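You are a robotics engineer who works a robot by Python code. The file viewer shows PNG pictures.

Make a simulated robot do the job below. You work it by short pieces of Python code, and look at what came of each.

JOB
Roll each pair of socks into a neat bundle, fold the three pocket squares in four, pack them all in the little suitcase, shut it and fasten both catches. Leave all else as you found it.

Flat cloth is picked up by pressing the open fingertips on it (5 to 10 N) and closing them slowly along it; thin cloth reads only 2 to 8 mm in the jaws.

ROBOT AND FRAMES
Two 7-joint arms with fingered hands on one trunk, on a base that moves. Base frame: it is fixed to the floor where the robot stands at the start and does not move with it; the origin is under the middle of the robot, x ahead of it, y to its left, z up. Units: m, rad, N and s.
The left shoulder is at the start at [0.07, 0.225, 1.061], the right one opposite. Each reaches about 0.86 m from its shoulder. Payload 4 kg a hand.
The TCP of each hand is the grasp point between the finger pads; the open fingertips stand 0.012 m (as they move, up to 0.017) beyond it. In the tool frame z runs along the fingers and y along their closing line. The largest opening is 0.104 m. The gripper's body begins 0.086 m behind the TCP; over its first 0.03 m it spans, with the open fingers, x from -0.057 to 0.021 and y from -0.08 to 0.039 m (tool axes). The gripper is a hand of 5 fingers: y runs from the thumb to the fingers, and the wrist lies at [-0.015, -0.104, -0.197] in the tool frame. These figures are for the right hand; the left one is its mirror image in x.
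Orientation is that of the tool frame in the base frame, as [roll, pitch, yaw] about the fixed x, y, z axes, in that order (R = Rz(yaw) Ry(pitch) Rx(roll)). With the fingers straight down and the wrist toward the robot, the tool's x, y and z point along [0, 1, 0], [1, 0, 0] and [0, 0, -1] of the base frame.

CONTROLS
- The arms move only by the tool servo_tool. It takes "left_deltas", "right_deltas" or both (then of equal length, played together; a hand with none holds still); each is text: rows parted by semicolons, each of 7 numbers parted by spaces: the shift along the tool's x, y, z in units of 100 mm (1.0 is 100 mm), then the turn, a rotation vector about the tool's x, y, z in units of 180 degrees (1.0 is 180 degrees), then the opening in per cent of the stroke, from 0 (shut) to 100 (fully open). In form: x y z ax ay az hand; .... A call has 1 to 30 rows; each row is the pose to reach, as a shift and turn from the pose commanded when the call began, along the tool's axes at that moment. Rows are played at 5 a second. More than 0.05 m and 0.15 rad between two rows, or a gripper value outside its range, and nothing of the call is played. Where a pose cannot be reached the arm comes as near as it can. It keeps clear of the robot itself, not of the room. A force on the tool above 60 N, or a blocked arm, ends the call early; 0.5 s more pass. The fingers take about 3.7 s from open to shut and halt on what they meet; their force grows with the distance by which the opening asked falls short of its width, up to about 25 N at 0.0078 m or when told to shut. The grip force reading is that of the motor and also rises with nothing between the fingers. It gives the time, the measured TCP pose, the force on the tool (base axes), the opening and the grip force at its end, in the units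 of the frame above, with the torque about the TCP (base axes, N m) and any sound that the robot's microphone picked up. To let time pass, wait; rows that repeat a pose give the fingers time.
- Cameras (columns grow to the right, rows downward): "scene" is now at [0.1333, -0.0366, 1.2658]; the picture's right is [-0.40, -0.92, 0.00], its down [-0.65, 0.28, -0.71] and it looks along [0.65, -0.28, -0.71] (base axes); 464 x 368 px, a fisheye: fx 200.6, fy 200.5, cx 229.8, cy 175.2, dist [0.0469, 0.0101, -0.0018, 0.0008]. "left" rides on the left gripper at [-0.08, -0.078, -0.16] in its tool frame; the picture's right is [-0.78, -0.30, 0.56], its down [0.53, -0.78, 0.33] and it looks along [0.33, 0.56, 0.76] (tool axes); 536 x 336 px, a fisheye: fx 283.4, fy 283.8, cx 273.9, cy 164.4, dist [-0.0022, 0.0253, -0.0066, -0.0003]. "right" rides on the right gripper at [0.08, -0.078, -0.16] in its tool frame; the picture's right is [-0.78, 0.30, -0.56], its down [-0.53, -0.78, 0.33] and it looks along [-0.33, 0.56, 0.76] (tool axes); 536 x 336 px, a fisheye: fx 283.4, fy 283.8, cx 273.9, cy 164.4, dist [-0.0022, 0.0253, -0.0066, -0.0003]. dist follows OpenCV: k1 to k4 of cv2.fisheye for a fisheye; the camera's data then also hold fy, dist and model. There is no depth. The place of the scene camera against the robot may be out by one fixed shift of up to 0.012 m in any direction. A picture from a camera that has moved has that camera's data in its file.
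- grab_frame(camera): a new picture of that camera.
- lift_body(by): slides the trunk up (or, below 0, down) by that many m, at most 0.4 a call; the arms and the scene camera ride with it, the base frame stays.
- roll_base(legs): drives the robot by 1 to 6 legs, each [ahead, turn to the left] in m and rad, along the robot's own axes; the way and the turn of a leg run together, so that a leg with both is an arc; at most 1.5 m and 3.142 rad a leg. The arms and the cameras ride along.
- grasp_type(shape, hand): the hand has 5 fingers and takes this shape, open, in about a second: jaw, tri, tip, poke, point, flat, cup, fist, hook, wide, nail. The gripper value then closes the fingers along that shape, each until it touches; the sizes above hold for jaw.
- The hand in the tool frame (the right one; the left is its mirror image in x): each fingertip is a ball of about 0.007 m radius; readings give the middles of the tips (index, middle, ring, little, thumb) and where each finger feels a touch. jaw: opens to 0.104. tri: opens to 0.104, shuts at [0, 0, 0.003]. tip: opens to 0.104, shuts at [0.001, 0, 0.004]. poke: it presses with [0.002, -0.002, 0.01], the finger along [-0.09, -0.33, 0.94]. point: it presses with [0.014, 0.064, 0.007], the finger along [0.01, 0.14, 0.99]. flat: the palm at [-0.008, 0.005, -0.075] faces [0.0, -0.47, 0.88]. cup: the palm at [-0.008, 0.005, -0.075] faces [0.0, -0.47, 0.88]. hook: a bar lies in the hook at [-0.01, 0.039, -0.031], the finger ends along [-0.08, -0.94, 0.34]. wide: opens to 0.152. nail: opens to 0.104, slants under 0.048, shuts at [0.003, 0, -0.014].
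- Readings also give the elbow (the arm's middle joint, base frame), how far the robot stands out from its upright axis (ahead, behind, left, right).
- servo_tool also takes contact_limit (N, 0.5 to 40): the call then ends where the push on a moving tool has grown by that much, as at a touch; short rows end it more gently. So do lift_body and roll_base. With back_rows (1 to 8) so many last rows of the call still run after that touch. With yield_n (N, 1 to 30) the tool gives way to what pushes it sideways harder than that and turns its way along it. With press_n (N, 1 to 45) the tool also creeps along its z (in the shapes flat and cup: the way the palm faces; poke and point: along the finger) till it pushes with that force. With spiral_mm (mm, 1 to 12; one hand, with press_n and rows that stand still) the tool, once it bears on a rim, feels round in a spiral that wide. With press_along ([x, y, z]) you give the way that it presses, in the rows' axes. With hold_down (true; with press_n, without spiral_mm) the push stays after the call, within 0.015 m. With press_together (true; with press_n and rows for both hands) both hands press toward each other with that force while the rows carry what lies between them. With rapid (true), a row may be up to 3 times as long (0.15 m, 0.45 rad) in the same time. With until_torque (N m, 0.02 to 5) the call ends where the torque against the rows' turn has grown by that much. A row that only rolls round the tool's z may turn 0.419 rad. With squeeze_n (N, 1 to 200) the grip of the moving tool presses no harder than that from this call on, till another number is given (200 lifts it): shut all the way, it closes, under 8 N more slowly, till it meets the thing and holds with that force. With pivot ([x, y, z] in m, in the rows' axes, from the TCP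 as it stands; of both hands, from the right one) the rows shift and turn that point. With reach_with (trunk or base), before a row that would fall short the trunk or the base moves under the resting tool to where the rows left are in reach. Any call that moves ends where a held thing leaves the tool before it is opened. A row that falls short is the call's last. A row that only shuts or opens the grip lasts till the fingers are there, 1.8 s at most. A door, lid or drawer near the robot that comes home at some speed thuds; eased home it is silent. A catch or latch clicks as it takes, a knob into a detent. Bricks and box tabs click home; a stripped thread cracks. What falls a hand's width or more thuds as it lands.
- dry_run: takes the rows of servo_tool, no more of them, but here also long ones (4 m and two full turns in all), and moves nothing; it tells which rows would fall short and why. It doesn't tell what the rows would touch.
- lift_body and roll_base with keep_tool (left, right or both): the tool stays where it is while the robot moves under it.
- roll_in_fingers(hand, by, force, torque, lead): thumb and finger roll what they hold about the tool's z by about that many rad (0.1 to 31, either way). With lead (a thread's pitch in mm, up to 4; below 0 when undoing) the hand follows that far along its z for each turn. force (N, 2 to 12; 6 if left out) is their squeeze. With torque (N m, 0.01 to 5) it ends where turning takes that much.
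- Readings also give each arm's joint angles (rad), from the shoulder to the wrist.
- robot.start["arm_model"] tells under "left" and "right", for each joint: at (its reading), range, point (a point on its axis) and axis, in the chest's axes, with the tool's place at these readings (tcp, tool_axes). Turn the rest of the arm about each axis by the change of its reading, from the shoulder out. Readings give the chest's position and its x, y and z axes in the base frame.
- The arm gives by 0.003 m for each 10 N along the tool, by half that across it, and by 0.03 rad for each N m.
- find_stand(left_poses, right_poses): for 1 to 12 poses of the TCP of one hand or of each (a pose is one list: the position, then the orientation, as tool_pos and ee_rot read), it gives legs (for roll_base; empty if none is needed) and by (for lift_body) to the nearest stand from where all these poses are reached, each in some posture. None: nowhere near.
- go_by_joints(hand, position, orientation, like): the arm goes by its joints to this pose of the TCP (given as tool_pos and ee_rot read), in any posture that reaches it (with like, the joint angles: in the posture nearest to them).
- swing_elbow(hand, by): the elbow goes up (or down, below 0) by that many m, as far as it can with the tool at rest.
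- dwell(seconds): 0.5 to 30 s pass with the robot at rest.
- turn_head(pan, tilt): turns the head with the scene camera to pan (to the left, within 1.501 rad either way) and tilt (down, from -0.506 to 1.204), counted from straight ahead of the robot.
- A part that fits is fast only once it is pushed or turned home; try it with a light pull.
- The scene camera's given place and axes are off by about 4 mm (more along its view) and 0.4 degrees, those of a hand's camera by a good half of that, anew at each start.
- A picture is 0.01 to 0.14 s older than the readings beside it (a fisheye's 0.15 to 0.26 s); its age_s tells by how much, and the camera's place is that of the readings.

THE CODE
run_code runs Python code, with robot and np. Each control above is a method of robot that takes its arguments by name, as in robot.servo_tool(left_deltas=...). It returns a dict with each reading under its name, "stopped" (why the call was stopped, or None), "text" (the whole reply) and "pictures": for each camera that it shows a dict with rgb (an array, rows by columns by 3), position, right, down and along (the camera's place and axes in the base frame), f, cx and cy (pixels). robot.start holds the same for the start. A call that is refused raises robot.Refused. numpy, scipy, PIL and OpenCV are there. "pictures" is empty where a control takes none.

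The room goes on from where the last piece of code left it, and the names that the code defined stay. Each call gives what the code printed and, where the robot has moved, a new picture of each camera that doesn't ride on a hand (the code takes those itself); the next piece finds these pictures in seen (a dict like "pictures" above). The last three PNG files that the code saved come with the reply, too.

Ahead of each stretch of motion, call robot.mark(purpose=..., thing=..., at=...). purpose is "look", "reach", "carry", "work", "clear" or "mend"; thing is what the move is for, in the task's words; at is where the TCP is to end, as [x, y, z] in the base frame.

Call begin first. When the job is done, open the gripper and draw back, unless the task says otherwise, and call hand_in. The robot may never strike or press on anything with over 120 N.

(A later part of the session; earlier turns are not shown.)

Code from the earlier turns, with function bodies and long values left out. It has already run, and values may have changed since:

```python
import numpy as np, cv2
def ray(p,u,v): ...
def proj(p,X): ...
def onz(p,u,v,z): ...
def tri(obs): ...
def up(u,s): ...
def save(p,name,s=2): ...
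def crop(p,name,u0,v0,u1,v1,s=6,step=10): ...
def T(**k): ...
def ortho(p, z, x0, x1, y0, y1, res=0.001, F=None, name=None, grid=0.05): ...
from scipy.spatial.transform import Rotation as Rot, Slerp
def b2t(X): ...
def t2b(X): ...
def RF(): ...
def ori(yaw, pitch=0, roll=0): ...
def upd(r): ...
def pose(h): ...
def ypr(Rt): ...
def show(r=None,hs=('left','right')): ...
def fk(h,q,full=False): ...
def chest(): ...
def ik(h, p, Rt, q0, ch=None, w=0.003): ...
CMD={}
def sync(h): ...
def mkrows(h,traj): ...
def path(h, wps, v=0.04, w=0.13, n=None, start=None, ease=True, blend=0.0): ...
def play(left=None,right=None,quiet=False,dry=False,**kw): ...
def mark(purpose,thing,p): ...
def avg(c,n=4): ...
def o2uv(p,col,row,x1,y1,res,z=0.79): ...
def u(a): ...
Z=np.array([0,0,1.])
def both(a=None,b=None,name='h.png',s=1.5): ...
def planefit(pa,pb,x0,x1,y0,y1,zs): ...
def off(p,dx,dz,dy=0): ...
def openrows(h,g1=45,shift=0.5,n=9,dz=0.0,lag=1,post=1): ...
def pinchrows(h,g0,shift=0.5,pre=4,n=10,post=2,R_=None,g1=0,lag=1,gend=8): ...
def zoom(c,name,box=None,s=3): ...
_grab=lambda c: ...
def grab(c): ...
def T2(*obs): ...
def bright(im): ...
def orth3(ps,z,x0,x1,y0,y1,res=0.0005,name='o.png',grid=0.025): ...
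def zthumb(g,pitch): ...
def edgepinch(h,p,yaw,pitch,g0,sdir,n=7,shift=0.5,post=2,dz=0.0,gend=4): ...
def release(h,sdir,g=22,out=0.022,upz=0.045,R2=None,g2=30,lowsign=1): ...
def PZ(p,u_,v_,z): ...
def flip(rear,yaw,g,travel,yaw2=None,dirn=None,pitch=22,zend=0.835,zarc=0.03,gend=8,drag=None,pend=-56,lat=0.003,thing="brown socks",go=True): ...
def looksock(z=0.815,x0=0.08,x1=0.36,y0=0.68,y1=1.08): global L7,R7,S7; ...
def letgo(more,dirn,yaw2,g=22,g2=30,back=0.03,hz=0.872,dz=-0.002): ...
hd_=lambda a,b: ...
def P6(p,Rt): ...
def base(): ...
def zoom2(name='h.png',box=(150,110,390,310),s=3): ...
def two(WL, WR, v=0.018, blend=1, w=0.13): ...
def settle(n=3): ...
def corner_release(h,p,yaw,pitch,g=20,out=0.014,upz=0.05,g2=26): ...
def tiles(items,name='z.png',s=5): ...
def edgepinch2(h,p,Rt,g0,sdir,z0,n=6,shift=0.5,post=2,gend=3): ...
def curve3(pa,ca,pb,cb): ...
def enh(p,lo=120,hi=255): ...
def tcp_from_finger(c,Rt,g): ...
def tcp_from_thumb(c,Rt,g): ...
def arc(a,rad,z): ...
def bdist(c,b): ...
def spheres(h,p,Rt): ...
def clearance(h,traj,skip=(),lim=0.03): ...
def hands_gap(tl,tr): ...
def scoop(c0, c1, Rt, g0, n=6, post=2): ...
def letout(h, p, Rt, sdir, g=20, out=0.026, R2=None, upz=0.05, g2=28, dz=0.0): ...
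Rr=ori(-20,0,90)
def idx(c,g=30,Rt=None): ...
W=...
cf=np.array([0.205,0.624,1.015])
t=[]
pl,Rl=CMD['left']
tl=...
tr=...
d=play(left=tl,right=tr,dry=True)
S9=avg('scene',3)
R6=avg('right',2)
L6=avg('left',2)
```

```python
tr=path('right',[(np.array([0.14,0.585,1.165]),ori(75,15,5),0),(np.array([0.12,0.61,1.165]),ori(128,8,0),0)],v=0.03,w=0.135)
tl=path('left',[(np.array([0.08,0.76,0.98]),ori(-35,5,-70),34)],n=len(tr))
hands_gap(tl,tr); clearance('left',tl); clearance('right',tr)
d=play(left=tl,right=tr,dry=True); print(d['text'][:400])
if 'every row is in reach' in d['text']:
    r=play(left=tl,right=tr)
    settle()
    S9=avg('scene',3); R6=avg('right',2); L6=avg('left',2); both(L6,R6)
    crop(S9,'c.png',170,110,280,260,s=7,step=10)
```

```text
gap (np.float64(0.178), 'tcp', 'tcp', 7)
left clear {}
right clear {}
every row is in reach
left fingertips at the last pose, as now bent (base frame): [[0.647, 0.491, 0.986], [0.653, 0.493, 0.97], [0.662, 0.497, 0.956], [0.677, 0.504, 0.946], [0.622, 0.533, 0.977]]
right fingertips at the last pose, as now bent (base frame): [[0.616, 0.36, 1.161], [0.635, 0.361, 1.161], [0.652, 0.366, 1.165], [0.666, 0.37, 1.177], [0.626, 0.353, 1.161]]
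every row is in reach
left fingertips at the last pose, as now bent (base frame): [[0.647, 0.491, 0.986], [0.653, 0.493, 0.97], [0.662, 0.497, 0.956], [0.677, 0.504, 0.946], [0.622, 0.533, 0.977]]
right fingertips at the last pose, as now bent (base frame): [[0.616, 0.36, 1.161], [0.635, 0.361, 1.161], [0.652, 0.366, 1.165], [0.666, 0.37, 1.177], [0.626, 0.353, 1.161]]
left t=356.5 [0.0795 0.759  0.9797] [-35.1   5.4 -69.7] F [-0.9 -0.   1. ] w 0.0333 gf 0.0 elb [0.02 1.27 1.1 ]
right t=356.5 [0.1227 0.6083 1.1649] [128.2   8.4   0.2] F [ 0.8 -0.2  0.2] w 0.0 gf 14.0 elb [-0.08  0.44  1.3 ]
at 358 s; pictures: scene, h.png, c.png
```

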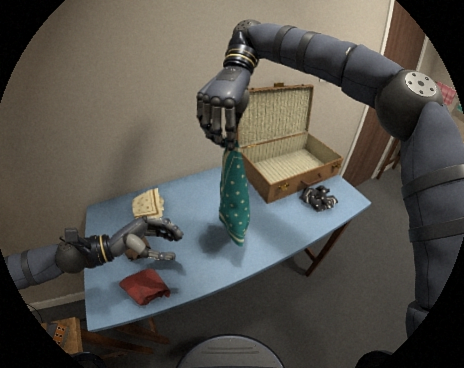

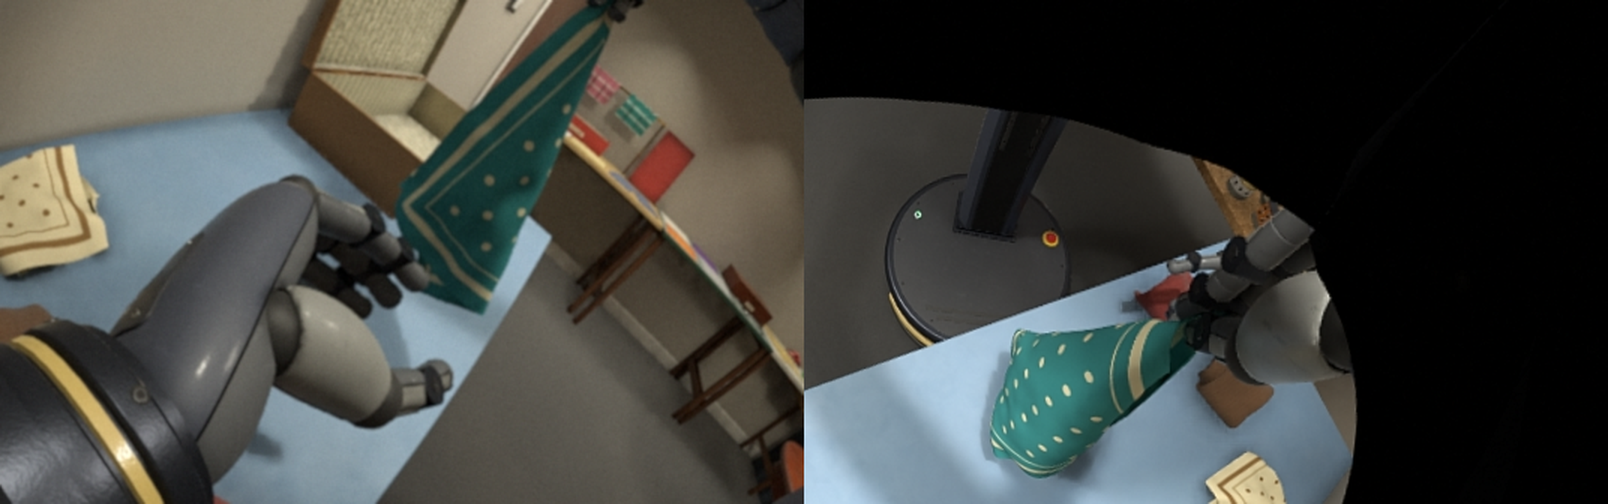

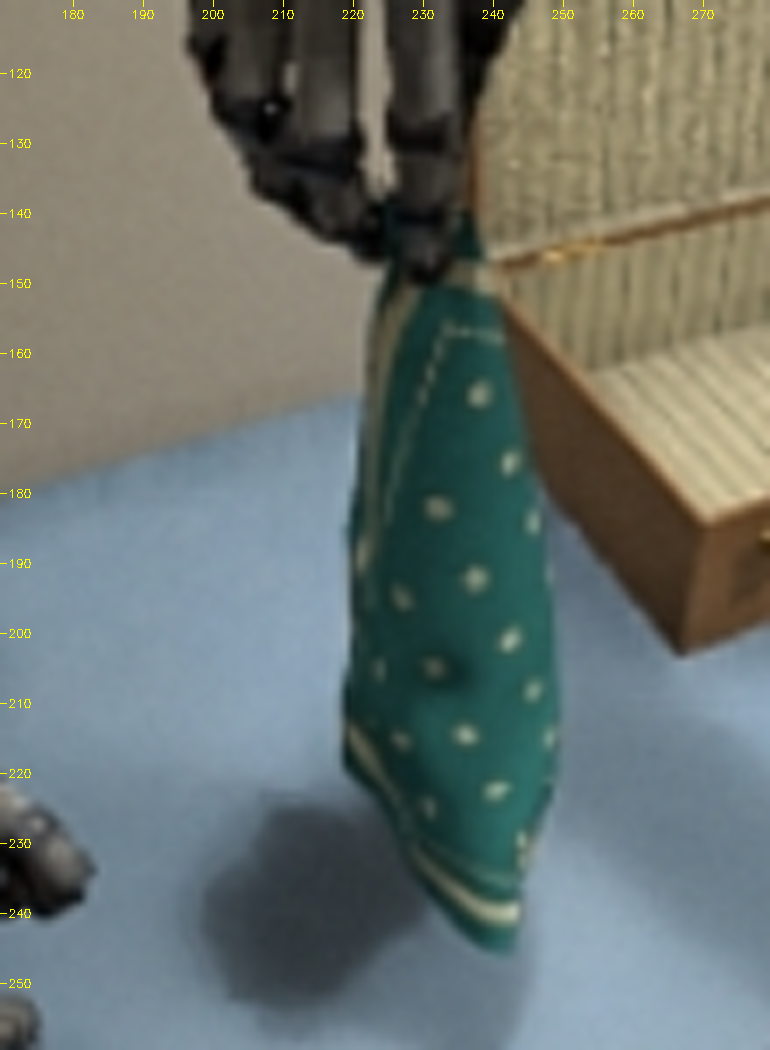

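```python
tl=path('left',[(np.array([0.13,0.765,0.965]),ori(-36,3,-78),34),(np.array([0.195,0.735,0.95]),ori(-38,0,-85),34)],v=0.02,blend=1)
tr=path('right',[(np.array([0.11,0.62,1.17]),ori(168,4,0),0)],n=len(tl))
hands_gap(tl,tr); clearance('left',tl); clearance('right',tr); print(len(tl))
d=play(left=tl,right=tr,dry=True); print(d['text'][:400])
if 'every row is in reach' in d['text']:
    mark('reach','green pocket square, second corner',(0.14,0.66,0.94))
    r=play(left=tl,right=tr)
    settle()
    S9=avg('scene',3); R6=avg('right',2); L6=avg('left',2); both(L6,R6)
    crop(S9,'c.png',170,110,280,260,s=7,step=10)
```

```text
gap (np.float64(0.183), 'tcp', 'tcp', 0)
left clear {}
right clear {}
8
right hand would fall short: row 3, 4, 5, 6, 7, 8 (row 3: joint 6 at its end (1 is at the shoulder); short by 0.002 m and 0.087 rad; the last pose is in reach with the trunk moved by 0.1 m; with reach_with the robot looks for a place from which the rows are in reach)
left fingertips at the last pose, as now bent (base frame): [[0.747, 0.427, 0.956], [0.748, 0.428, 0.939], [0.753, 0.43, 0.923], [0.765, 0.436, 0.909], [0.722, 0.471, 0.95]]
right fingertips at the last pose, as now bent (base frame): [[0.612, 0.366, 1.167], [0.624, 0.38, 1.165], [0.635, 0.394, 1.17], [0.642, 0.406, 1.182], [0.623, 0.369, 1.167]]
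right hand would fall short: row 3, 4, 5, 6, 7, 8 (row 3: joint 6 at its end (1 is at the shoulder); short by 0.002 m and 0.087 rad; the last pose is in reach with the trunk moved by 0.1 m; with reach_with the robot looks for a place from which the rows are in reach)
left fingertips at the last pose, as now bent (base frame): [[0.747, 0.427, 0.956], [0.748, 0.428, 0.939], [0.753, 0.43, 0.923], [0.
at 358 s; pictures: scene
```

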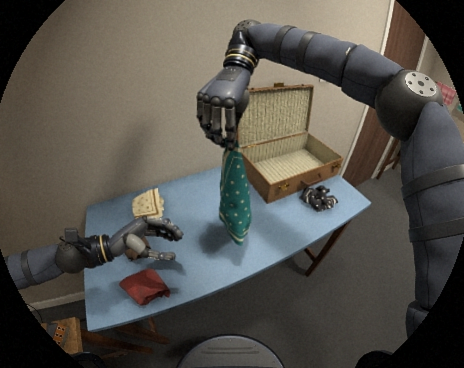

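```python
tr=path('right',[(np.array([0.105,0.62,1.17]),ori(165,-22,0),0)],n=len(tl))
d=play(left=tl,right=tr,dry=True); print(d['text'][:300])
if 'every row is in reach' in d['text']:
    mark('reach','green pocket square, second corner',(0.14,0.66,0.94))
    r=play(left=tl,right=tr)
    settle()
    S9=avg('scene',3); R6=avg('right',2); L6=avg('left',2); both(L6,R6)
    crop(S9,'c.png',170,110,280,260,s=7,step=10)
```

```text
every row is in reach
left fingertips at the last pose, as now bent (base frame): [[0.747, 0.427, 0.956], [0.748, 0.428, 0.939], [0.753, 0.43, 0.923], [0.765, 0.436, 0.909], [0.722, 0.471, 0.95]]
right fingertips at the last pose, as now bent (base frame): [[0.608, 0.367, 1.165], [0.621, 0.38, 1.165], [0.631, 0.395, 1.17], [0.635, 0.41, 1.181], [0.619, 0.37, 1.169]]
every row is in reach
left fingertips at the last pose, as now bent (base frame): [[0.747, 0.427, 0.956], [0.748, 0.428, 0.939], [0.753, 0.43, 0.923], [0.765, 0.436, 0.909], [0.722, 0.471, 0.95]]
right fingertips at the last pose, as now bent (base frame): [[0.608, 0.367, 1.165], [0.621, 0.38, 1.165
left t=360.9 [0.1949 0.7339 0.9502] [-38.    0.3 -84.8] F [-0.5 -1.8  3.7] w 0.0333 gf 0.1 elb [0.04 1.2  0.96]
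right t=360.9 [0.1069 0.6181 1.1699] [164.9 -21.8  -0.3] F [ 1.9 -1.5  1.6] w 0.0 gf 14.2 elb [-0.12  0.45  1.36]
at 362 s; pictures: scene, h.png, c.png
```

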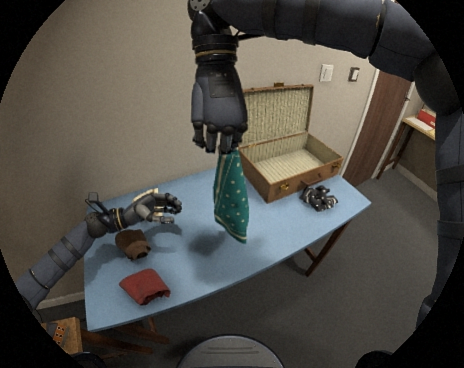

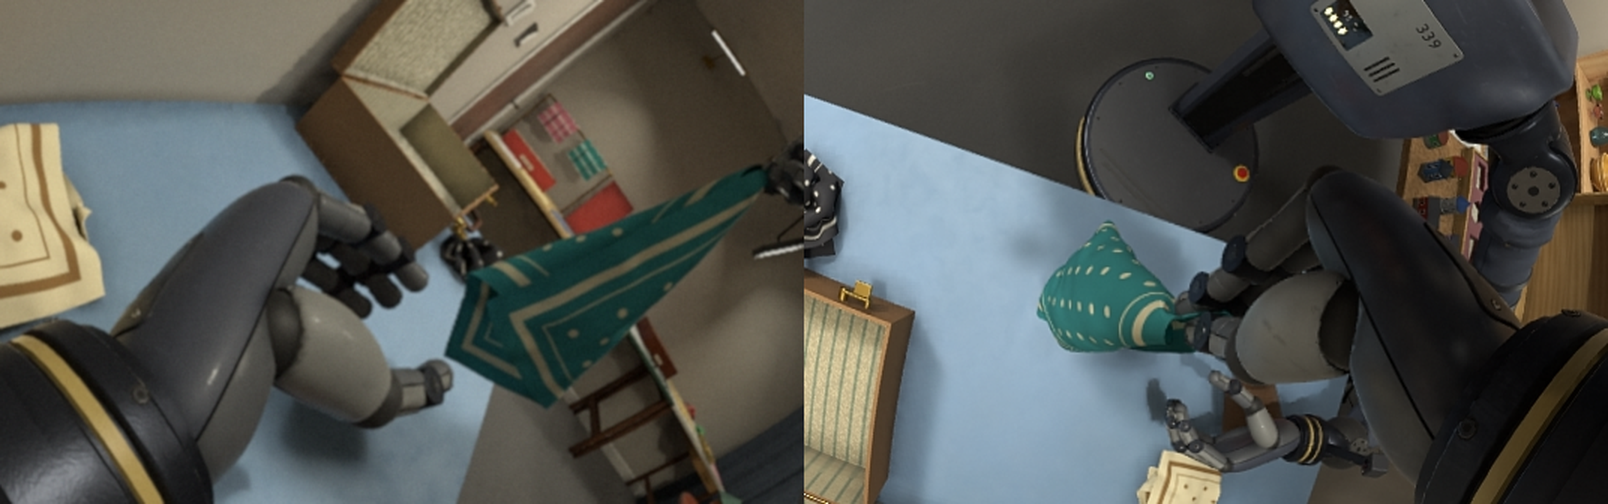

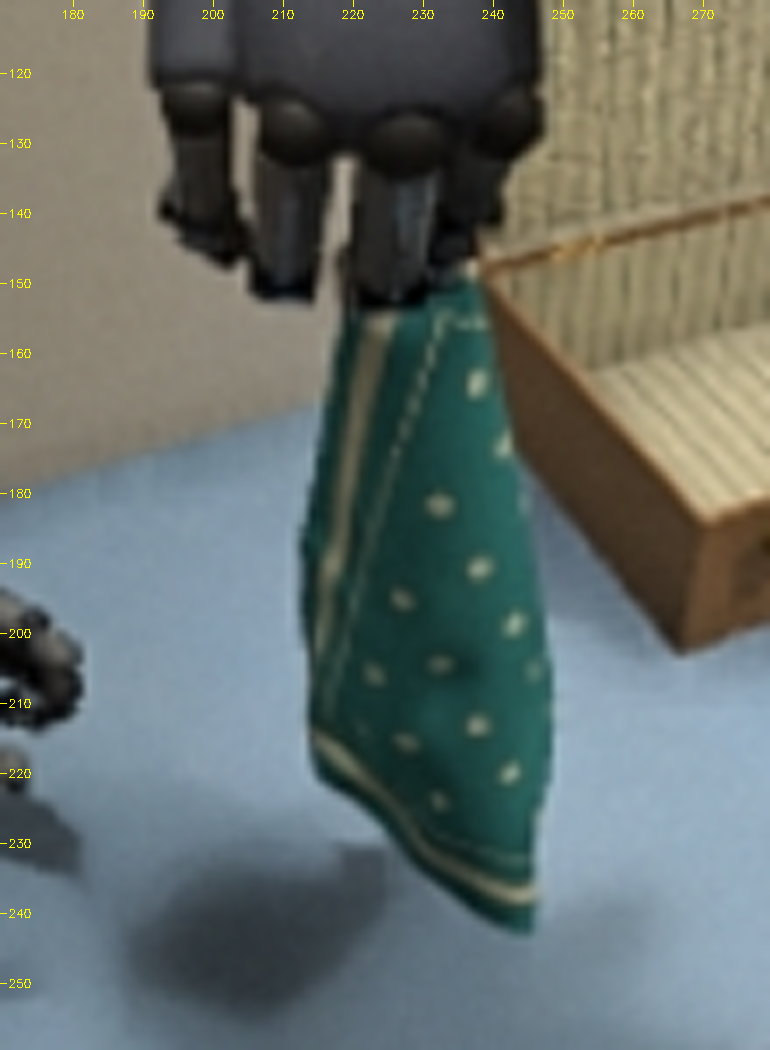

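```python
crop(L6,'b.png',285,130,440,280,s=7,step=10); crop(R6,'a.png',145,140,285,245,s=7,step=10)
```

```text
at 362 s; pictures: b.png, a.png
```

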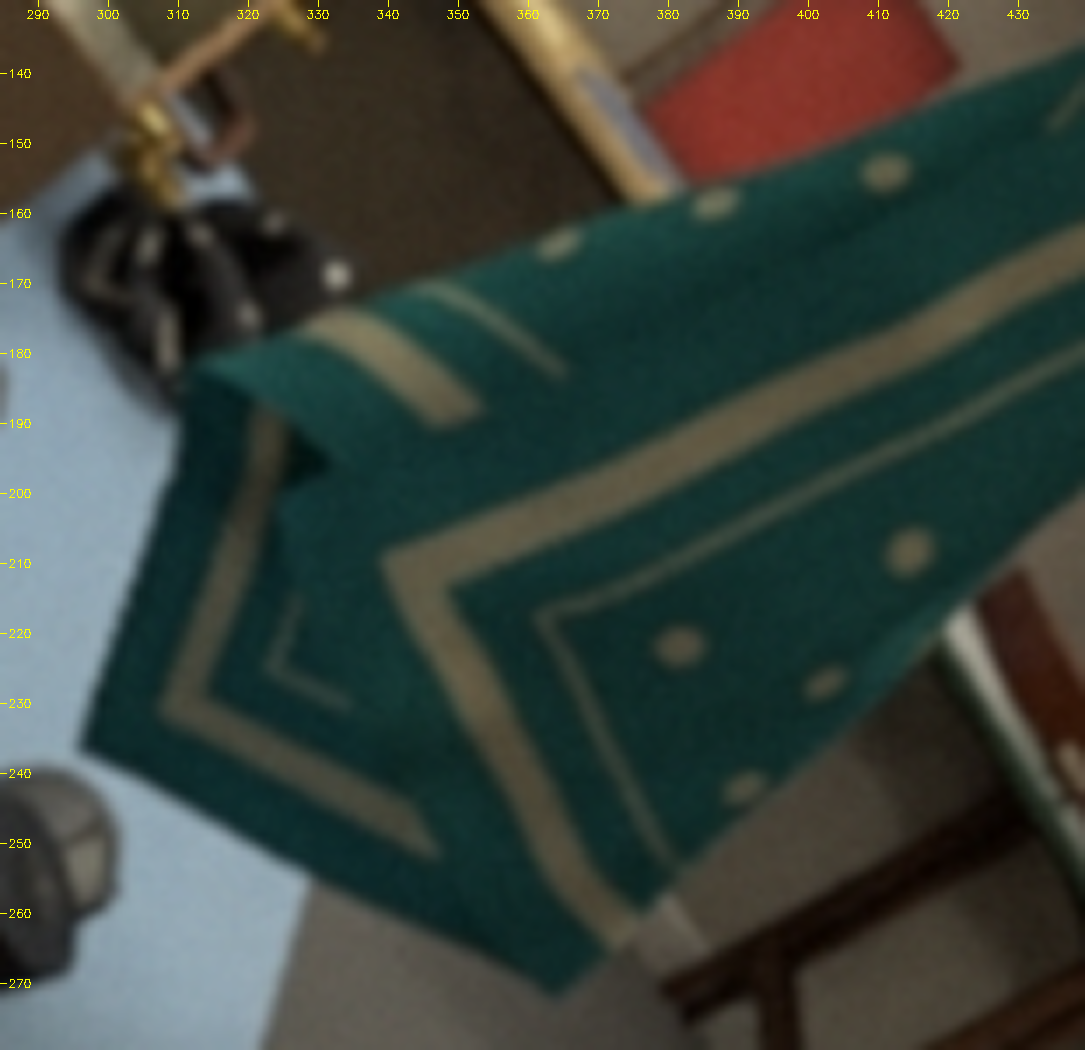

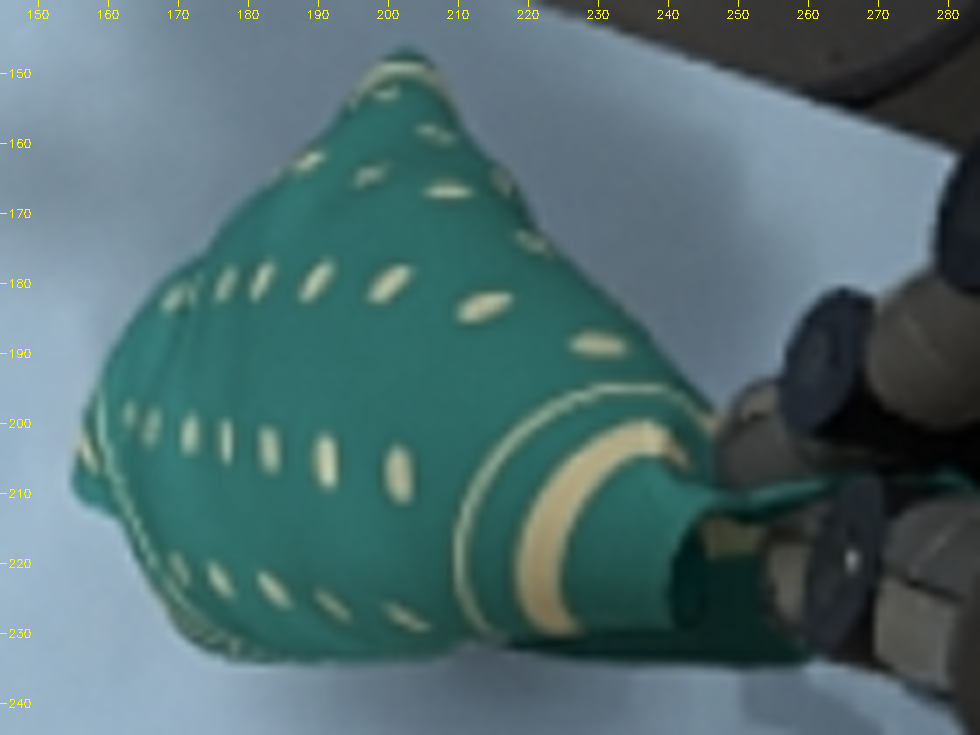

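```python
for a,b in [((339.5,209),(214,214)),((361,217),(216.5,211.5)),((381.5,222),(221,213.5)),((414.5,208.5),(223,206)),((402.5,227),(227.5,215.5)),((391,242),(232.5,224))]:
    T2((L6,*a),(S9,*b))
c=curve3(L6,[(347,216),(355,230),(362,245),(370,260)],S9,[(214,214),(218,218),(224,224),(230,231),(238,236),(245,238)])
c=curve3(L6,[(360,203),(390,188),(420,173)],S9,[(215,212),(215.5,200),(216.5,190),(219,175),(222,162)])
for X in [(0.15,0.62,0.935),(0.16,0.61,0.935),(0.14,0.63,0.935)]: print(np.round(proj(L6,t2b(np.array(X))),1),np.round(proj(R6,t2b(np.array(X))),1),np.round(proj(S9,t2b(np.array(X))),1))
```

```text
[0.1446 0.6413 0.9539] [0.0048 0.0048]
[0.1295 0.6403 0.971 ] [0.0011 0.0011]
[0.1104 0.6361 0.9834] [0.0003 0.0003]
[0.1019 0.6337 1.0188] [0. 0.]
[0.0889 0.6289 0.9969] [0.0001 0.0001]
[0.0766 0.622  0.9754] [0.0003 0.0003]
[0.1374 0.6442 0.9589] 0.0019
[0.1199 0.6404 0.9568] 0.0
[0.097  0.632  0.9501] 0.0
[0.0691 0.6204 0.9427] 0.0
[0.1412 0.6384 0.9775] 0.0001
[0.1364 0.6376 1.0104] 0.0
[0.1309 0.6361 1.0428] 0.0001
[323.9 210.8] [200.1 219.5] [221.  212.6]
[319.9 200.4] [191.9 224.3] [222.9 208.8]
[328.1 221.6] [208.2 214.7] [219.1 216.5]
at 362 s; pictures: none, as the robot has not moved
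```

```python
Rl=ori(-66,0,-88)
def idl(c,g=32,Rt=None): return tcp_from_finger(np.array(c)-0.006*Z,Rt or Rl,g)
tl=path('left',[(np.array([0.215,0.69,0.952]),ori(-55,0,-87),32),(idl((0.192,0.636,0.958)),Rl,32)],v=0.018,blend=1)
t2=path('left',[(idl((0.168,0.627,0.958)),Rl,32),(idl((0.145,0.629,0.958)),Rl,32)],start=tl[-1],v=0.01)
clearance('left',tl+t2)
d=play(left=tl+t2,dry=True); print(d['text'][:300])
if 'every row is in reach' in d['text']:
    La_=L6
    r=play(left=tl)
    L6=avg('left',3); S9=avg('scene',2); R6=avg('right',2)
    crop(enh(L6,0,150),'b.png',220,110,420,310,s=5,step=10); crop(R6,'a.png',145,140,325,320,s=5,step=10)
```

```text
left clear {}
every row is in reach
left fingertips at the last pose, as now bent (base frame): [[0.654, 0.368, 0.958], [0.654, 0.368, 0.941], [0.659, 0.367, 0.924], [0.672, 0.367, 0.91], [0.652, 0.418, 0.952]]
every row is in reach
left fingertips at the last pose, as now bent (base frame): [[0.654, 0.368, 0.958], [0.654, 0.368, 0.941], [0.659, 0.367, 0.924], [0.672, 0.367, 0.91], [0.652, 0.418, 0.952]]
left t=364.1 [0.1854 0.658  0.9519] [-66.1   0.2 -87.8] F [ 1.4 -1.2  3.5] w 0.0325 gf 0.1 elb [0.11 1.06 0.94]
at 364 s; pictures: scene, b.png, a.png
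```

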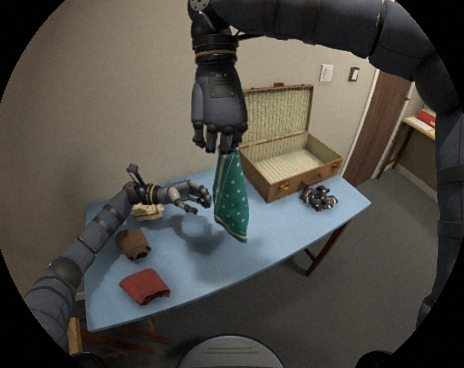

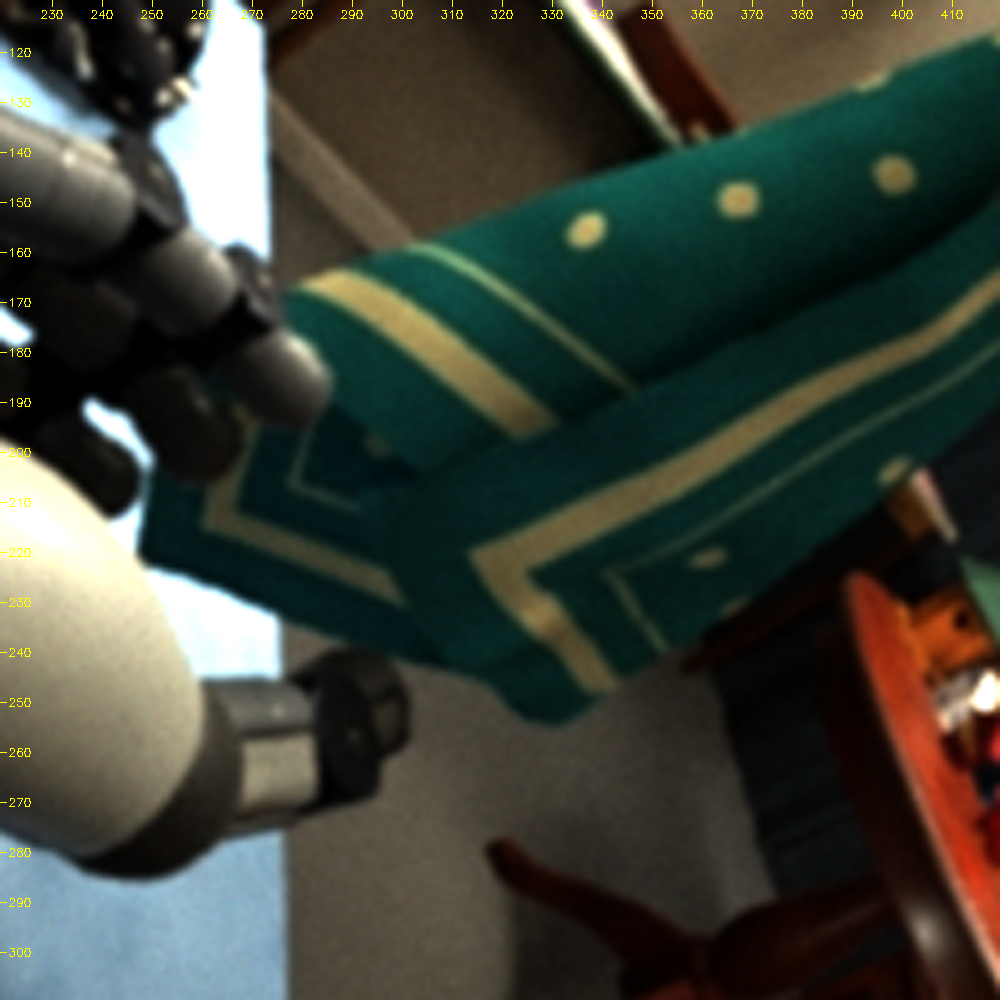

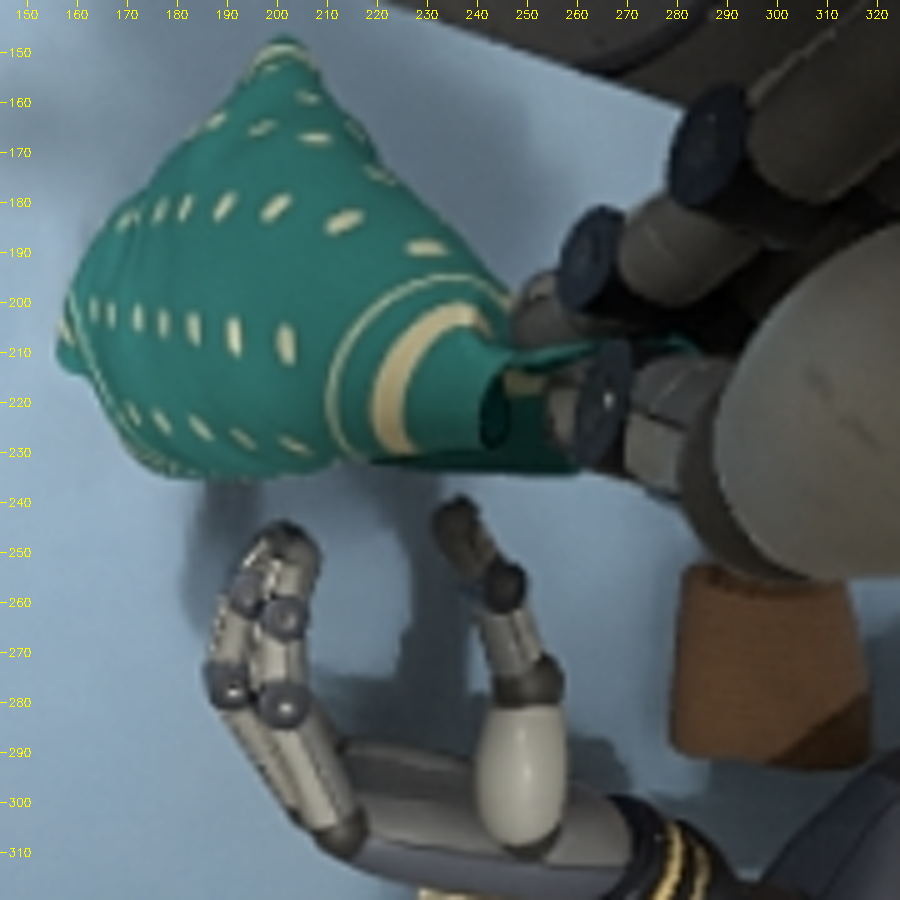

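```python
print('flap'); T2((La_,339.5,209),(L6,313.5,220)); T2((La_,361,217),(L6,341,223.5)); T2((La_,381.5,222),(L6,361,221.2))
print('roll'); T2((La_,364.5,164.5),(L6,337,155.7)); T2((La_,386.7,158.8),(L6,367.5,149.7))
c=curve3(La_,[(335,176),(342,181),(349,188)],L6,[(284,167),(295,171),(310,183),(326,195)])
c=curve3(La_,[(352,173),(358,177),(364,182.5)],L6,[(303,159),(315,163),(330,175),(346,187)])
for X in [(0.16,0.641,0.94),(0.165,0.638,0.935),(0.16,0.641,0.96)]: print(np.round(proj(L6,t2b(np.array(X))),1),np.round(proj(La_,t2b(np.array(X))),1))
```

```text
flap
[0.1481 0.6406 0.9578] [0.0004 0.0004]
[0.1289 0.6414 0.9714] [0.001 0.001]
[0.1089 0.6332 0.983 ] [0.0004 0.0004]
roll
[0.1642 0.6083 0.9994] [0.0003 0.0003]
[0.1569 0.6151 1.0227] [0.0003 0.0003]
[0.1732 0.6114 0.9664] 0.0
[0.1669 0.6235 0.9724] 0.0
[0.1569 0.6252 0.9742] 0.0
[0.1645 0.6081 0.9826] 0.0
[0.1597 0.6193 0.9875] 0.0
[0.1519 0.622  0.9897] 0.0
[286.5 224. ] [318.9 209.1]
[277.5 221.1] [312.7 206.7]
[306.5 211.8] [334.6 198.7]
at 364 s; pictures: none, as the robot has not moved
```

```python
Rl=ori(-70,0,-88)
t=path('left',[(idl((0.170,0.630,0.955)),Rl,32),(idl((0.150,0.629,0.957)),Rl,30),(idl((0.146,0.630,0.961)),Rl,30)],v=0.009,blend=0.5)
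r=play(left=t)
L6=avg('left',1)
crop(enh(L6,0,150),'b.png',220,110,420,310,s=4,step=10)
```

```text
left t=365.8 [0.1409 0.6533 0.9548] [-69.9   0.1 -87.8] F [ 2.1 -2.4  2.1] w 0.0302 gf 0.1 elb [0.1  1.07 0.94]
at 366 s; pictures: scene, b.png
```

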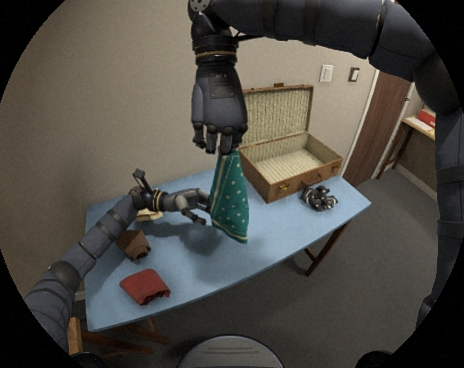

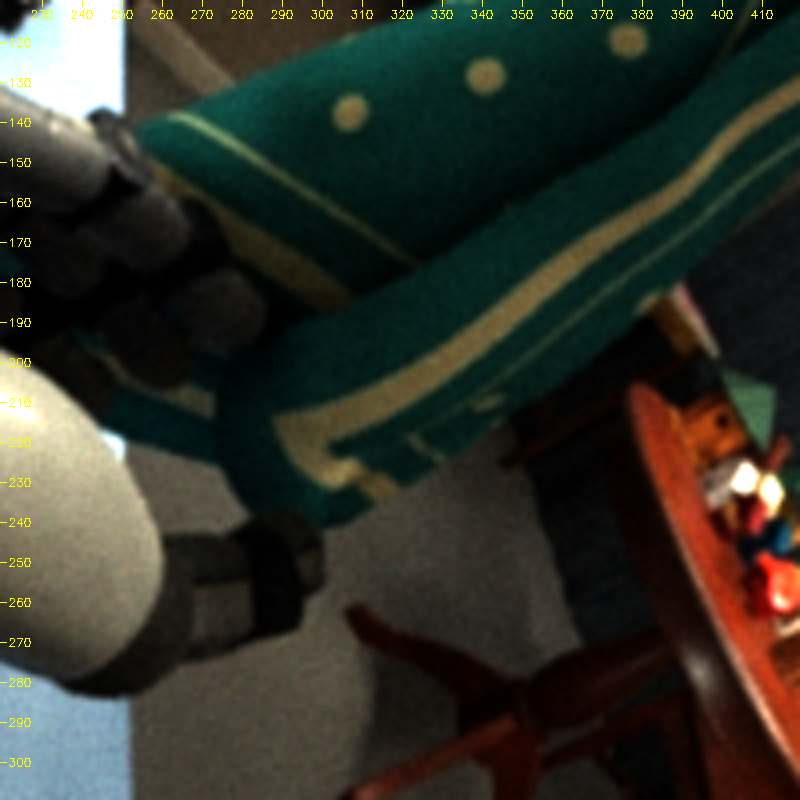

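```python
S9=avg('scene',3); R6=avg('right',2); L6=avg('left',4)
print(proj(L6,t2b(np.array([0.148,0.641,0.958]))),proj(L6,t2b(pose('left')[0])))
crop(S9,'c.png',180,170,260,255,s=9,step=10); crop(R6,'a.png',145,140,325,320,s=4,step=10); crop(enh(L6,0,110),'b.png',240,160,360,260,s=8,step=10)
```

```text
[274.03609633 196.47916838] [278.68058354 216.53986806]
at 366 s; pictures: c.png, a.png, b.png
```

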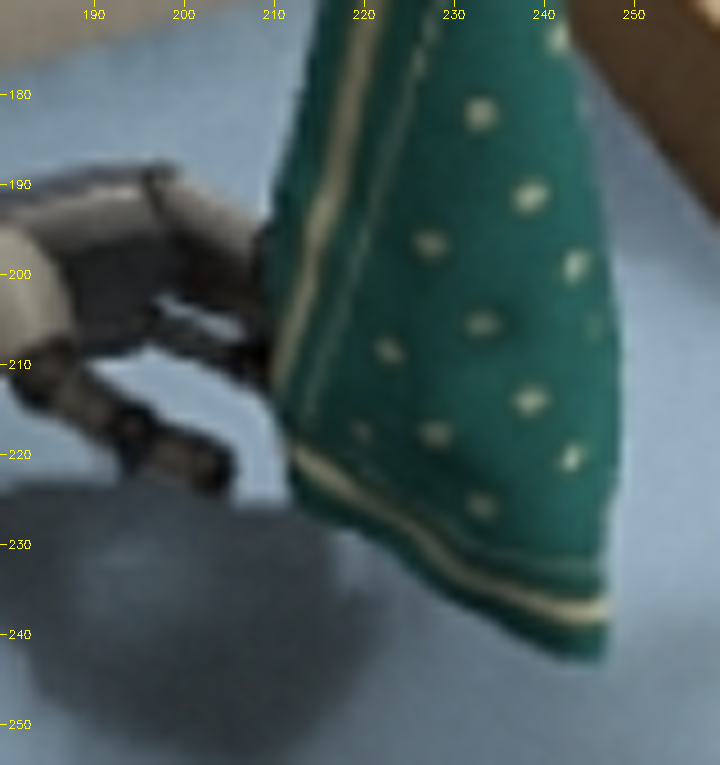

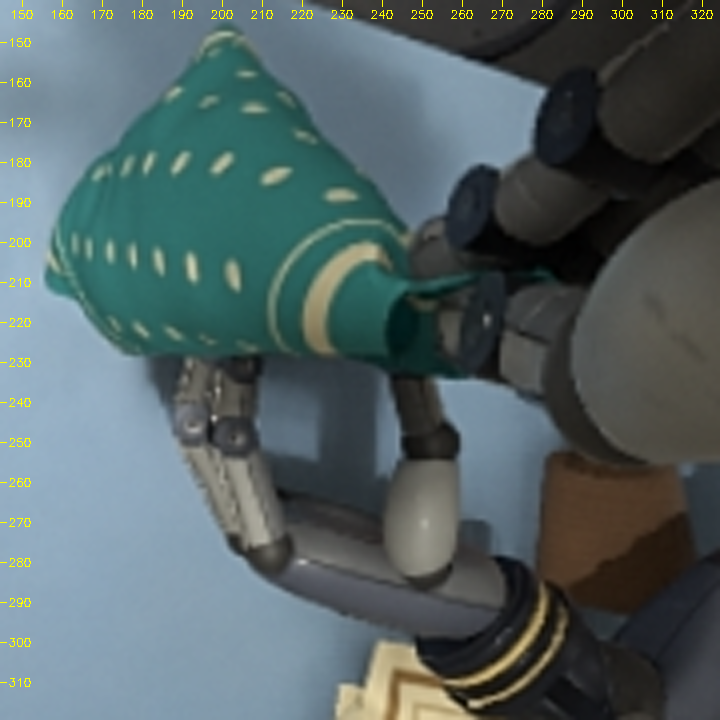

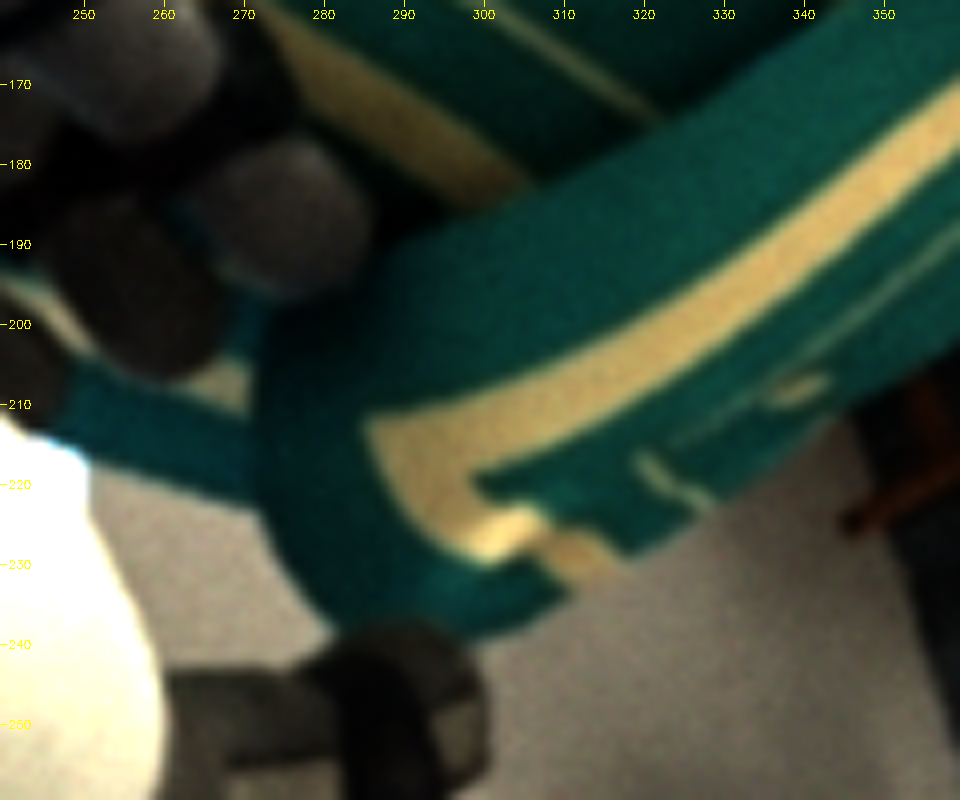

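```python
mark('mend','green pocket square, second corner',(0.138,0.64,0.955))
t=path('left',[(idl((0.156,0.629,0.945)),Rl,30),(idl((0.152,0.627,0.922)),Rl,30),(idl((0.131,0.626,0.921)),Rl,30),(idl((0.131,0.630,0.945)),Rl,30),(idl((0.137,0.636,0.958)),Rl,30)],v=0.011,blend=0.6)
r=play(left=t)
L6=avg('left',3); S9=avg('scene',2)
crop(enh(L6,0,120),'b.png',220,130,400,290,s=5,step=10); crop(S9,'c.png',180,170,260,255,s=7,step=10)
```

```text
left t=368.6 [0.1324 0.6586 0.9519] [-69.9   0.1 -87.8] F [ 1.4 -1.2  2.5] w 0.0302 gf 0.0 elb [0.1  1.08 0.94]
at 369 s; pictures: scene, b.png, c.png
```

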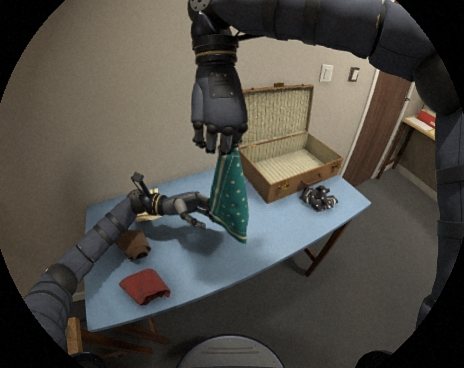

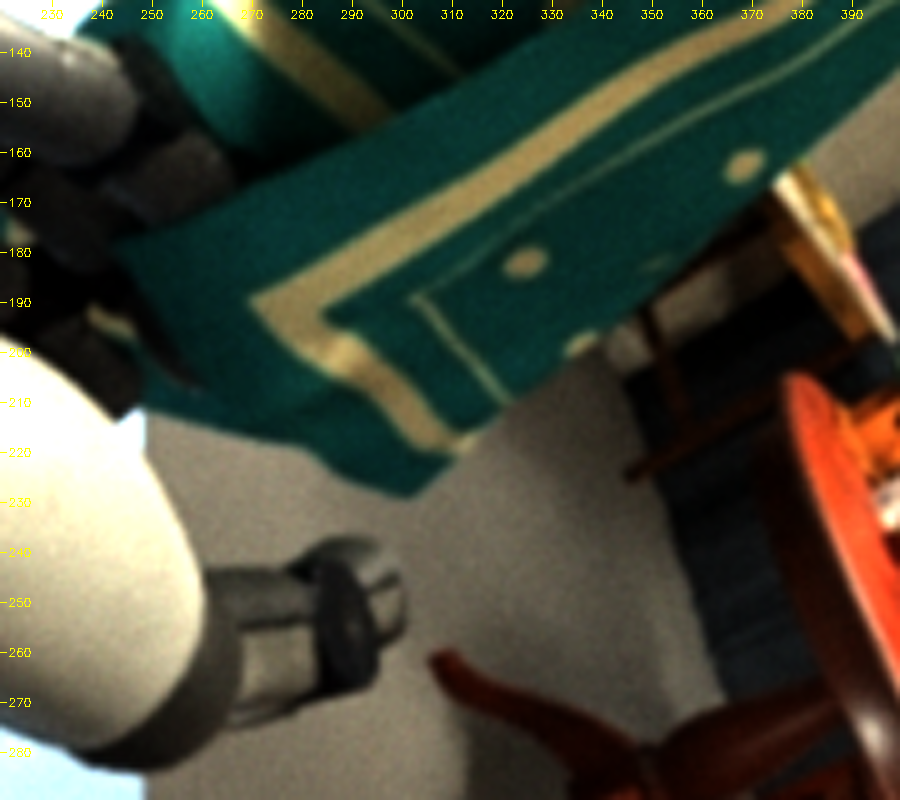

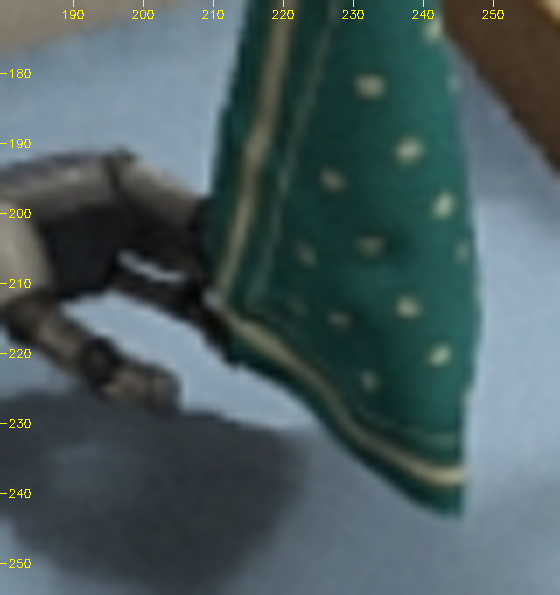

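```python
cf=np.array([0.139,0.637,0.954])
t=[]
for k,g in enumerate((24,18,12,6,0,0,0)):
    gs=min(30,g+4) if g>0 else (4 if k==4 else 1)
    t.append((tcp_from_finger(cf+np.array([0,0.003,0])*min(1,(k+1)/5),Rl,gs),Rl,g))
r=play(left=t,squeeze_n=14)
L6=avg('left',2); crop(enh(L6,0,120),'b.png',220,130,400,290,s=4,step=10)
def frame(y,z):
    y=np.array(y,float); y/=np.linalg.norm(y); z=np.array(z,float); z-=y*(z@y); z/=np.linalg.norm(z)
    return np.stack([np.cross(y,z),y,z],1)
def RM(y,z): return Rot.from_matrix(frame(y,z))
print(np.round(ori(-90,20).as_matrix(),3))
def Rr_(phi,psi=55):   # phi>0: fingers point toward +y
    f,s=np.radians(phi),np.radians(psi); d=np.array([0,np.sin(f),-np.cos(f)])
    return RM((0,np.cos(f),np.sin(f)),np.sin(s)*np.array([1,0,0])+np.cos(s)*d)
def Rl_(phi,psi=12):
    f,s=np.radians(phi),np.radians(psi); d=np.array([0,np.sin(f),-np.cos(f)])
    return RM((0,-np.cos(f),-np.sin(f)),-np.sin(s)*np.array([1,0,0])+np.cos(s)*d)
print(np.round(Rl_(-20,0).as_matrix(),3))
WL=[(np.array([0.20,0.665,1.0]),ori(-76,0,-66),0),(np.array([0.29,0.675,1.07]),ori(-85,0,-35),0),(np.array([0.348,0.676,1.11]),Rl_(0),0)]
WR=[(np.array([0.11,0.635,1.16]),ori(140,-14,-15),0),(np.array([0.125,0.66,1.135]),ori(112,-5,-38),0),(np.array([0.144,0.676,1.11]),Rr_(0),0)]
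tl,tr=two(WL,WR,v=0.022,w=0.12)
print(len(tl),[round(np.linalg.norm(a[0]-b[0]),3) for a,b in zip(tl,tr)]); hands_gap(tl,tr); clearance('left',tl)
d=play(left=tl,right=tr,dry=True); print(d['text'][:400])
```

```text
left t=371.1 [0.1399 0.6482 0.9546] [-69.9   0.1 -87.8] F [ 1.1 -0.8  1.5] w 0.0 gf 14.0 elb [0.11 1.07 0.94]
[[ 1.     0.     0.   ]
 [ 0.    -0.94  -0.342]
 [-0.     0.342 -0.94 ]]
[[ 1.     0.     0.   ]
 [ 0.    -0.94  -0.342]
 [ 0.     0.342 -0.94 ]]
15 [np.float64(0.215), np.float64(0.205), np.float64(0.196), np.float64(0.189), np.float64(0.182), np.float64(0.176), np.float64(0.172), np.float64(0.171), np.float64(0.173), np.float64(0.176), np.float64(0.181), np.float64(0.186), np.float64(0.192), np.float64(0.2), np.float64(0.204)]
gap (np.float64(0.111), 'tcp', 'tcp', 7)
left clear {}
every row is in reach
left fingertips at the last pose, as now bent (base frame): [[0.855, 0.342, 1.108], [0.868, 0.339, 1.105], [0.886, 0.334, 1.105], [0.901, 0.325, 1.114], [0.864, 0.35, 1.107]]
right fingertips at the last pose, as now bent (base frame): [[0.672, 0.416, 1.101], [0.68, 0.409, 1.116], [0.686, 0.406, 1.133], [0.685, 0.408, 1.152], [0.672, 0.407, 1.109]]
every row is in reach
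left fingertips at the last pose, as now bent (base frame): [[0.855, 0.342, 1.108], [0.868, 0.339, 1.105], [0.886, 0.334, 1.105], [0.901, 0.325, 1.114], [0.864, 0.35, 1.107]]
right fingertips at the last pose, as now bent (base frame): [[0.672, 0.416, 1.101], [0.68, 0.409, 1.116], [0.686, 0.406, 1.133], [0.685, 0.408, 1.152], [0.672, 0.407, 1.109]]
at 371 s; pictures: scene, b.png
```

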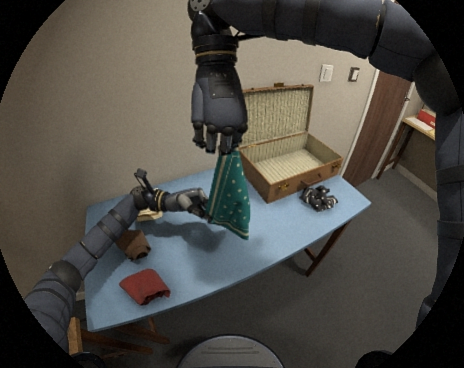

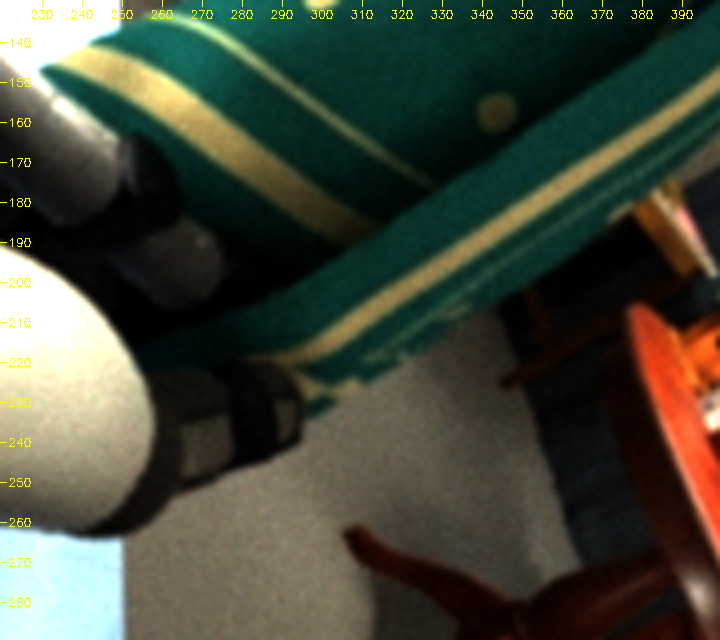

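```python
mark('work','green pocket square, spread out',tl[-1][0])
r=play(left=tl,right=tr)
settle()
S9=avg('scene',3); R6=avg('right',2); L6=avg('left',2); both(L6,R6)
crop(S9,'c.png',160,110,270,260,s=6,step=10)
```

```text
left t=374.9 [0.3471 0.6751 1.1111] [-90.3  -0.3 -11.6] F [-0.1 -0.   0.3] w 0.0 gf 13.8 elb [0.19 0.96 1.17]
right t=374.9 [0.1451 0.6745 1.1102] [ 90.1   0.1 -54.7] F [ 1.5 -4.3  2.8] w 0.0 gf 14.4 elb [-0.21  0.39  1.38]
at 376 s; pictures: scene, h.png, c.png
```

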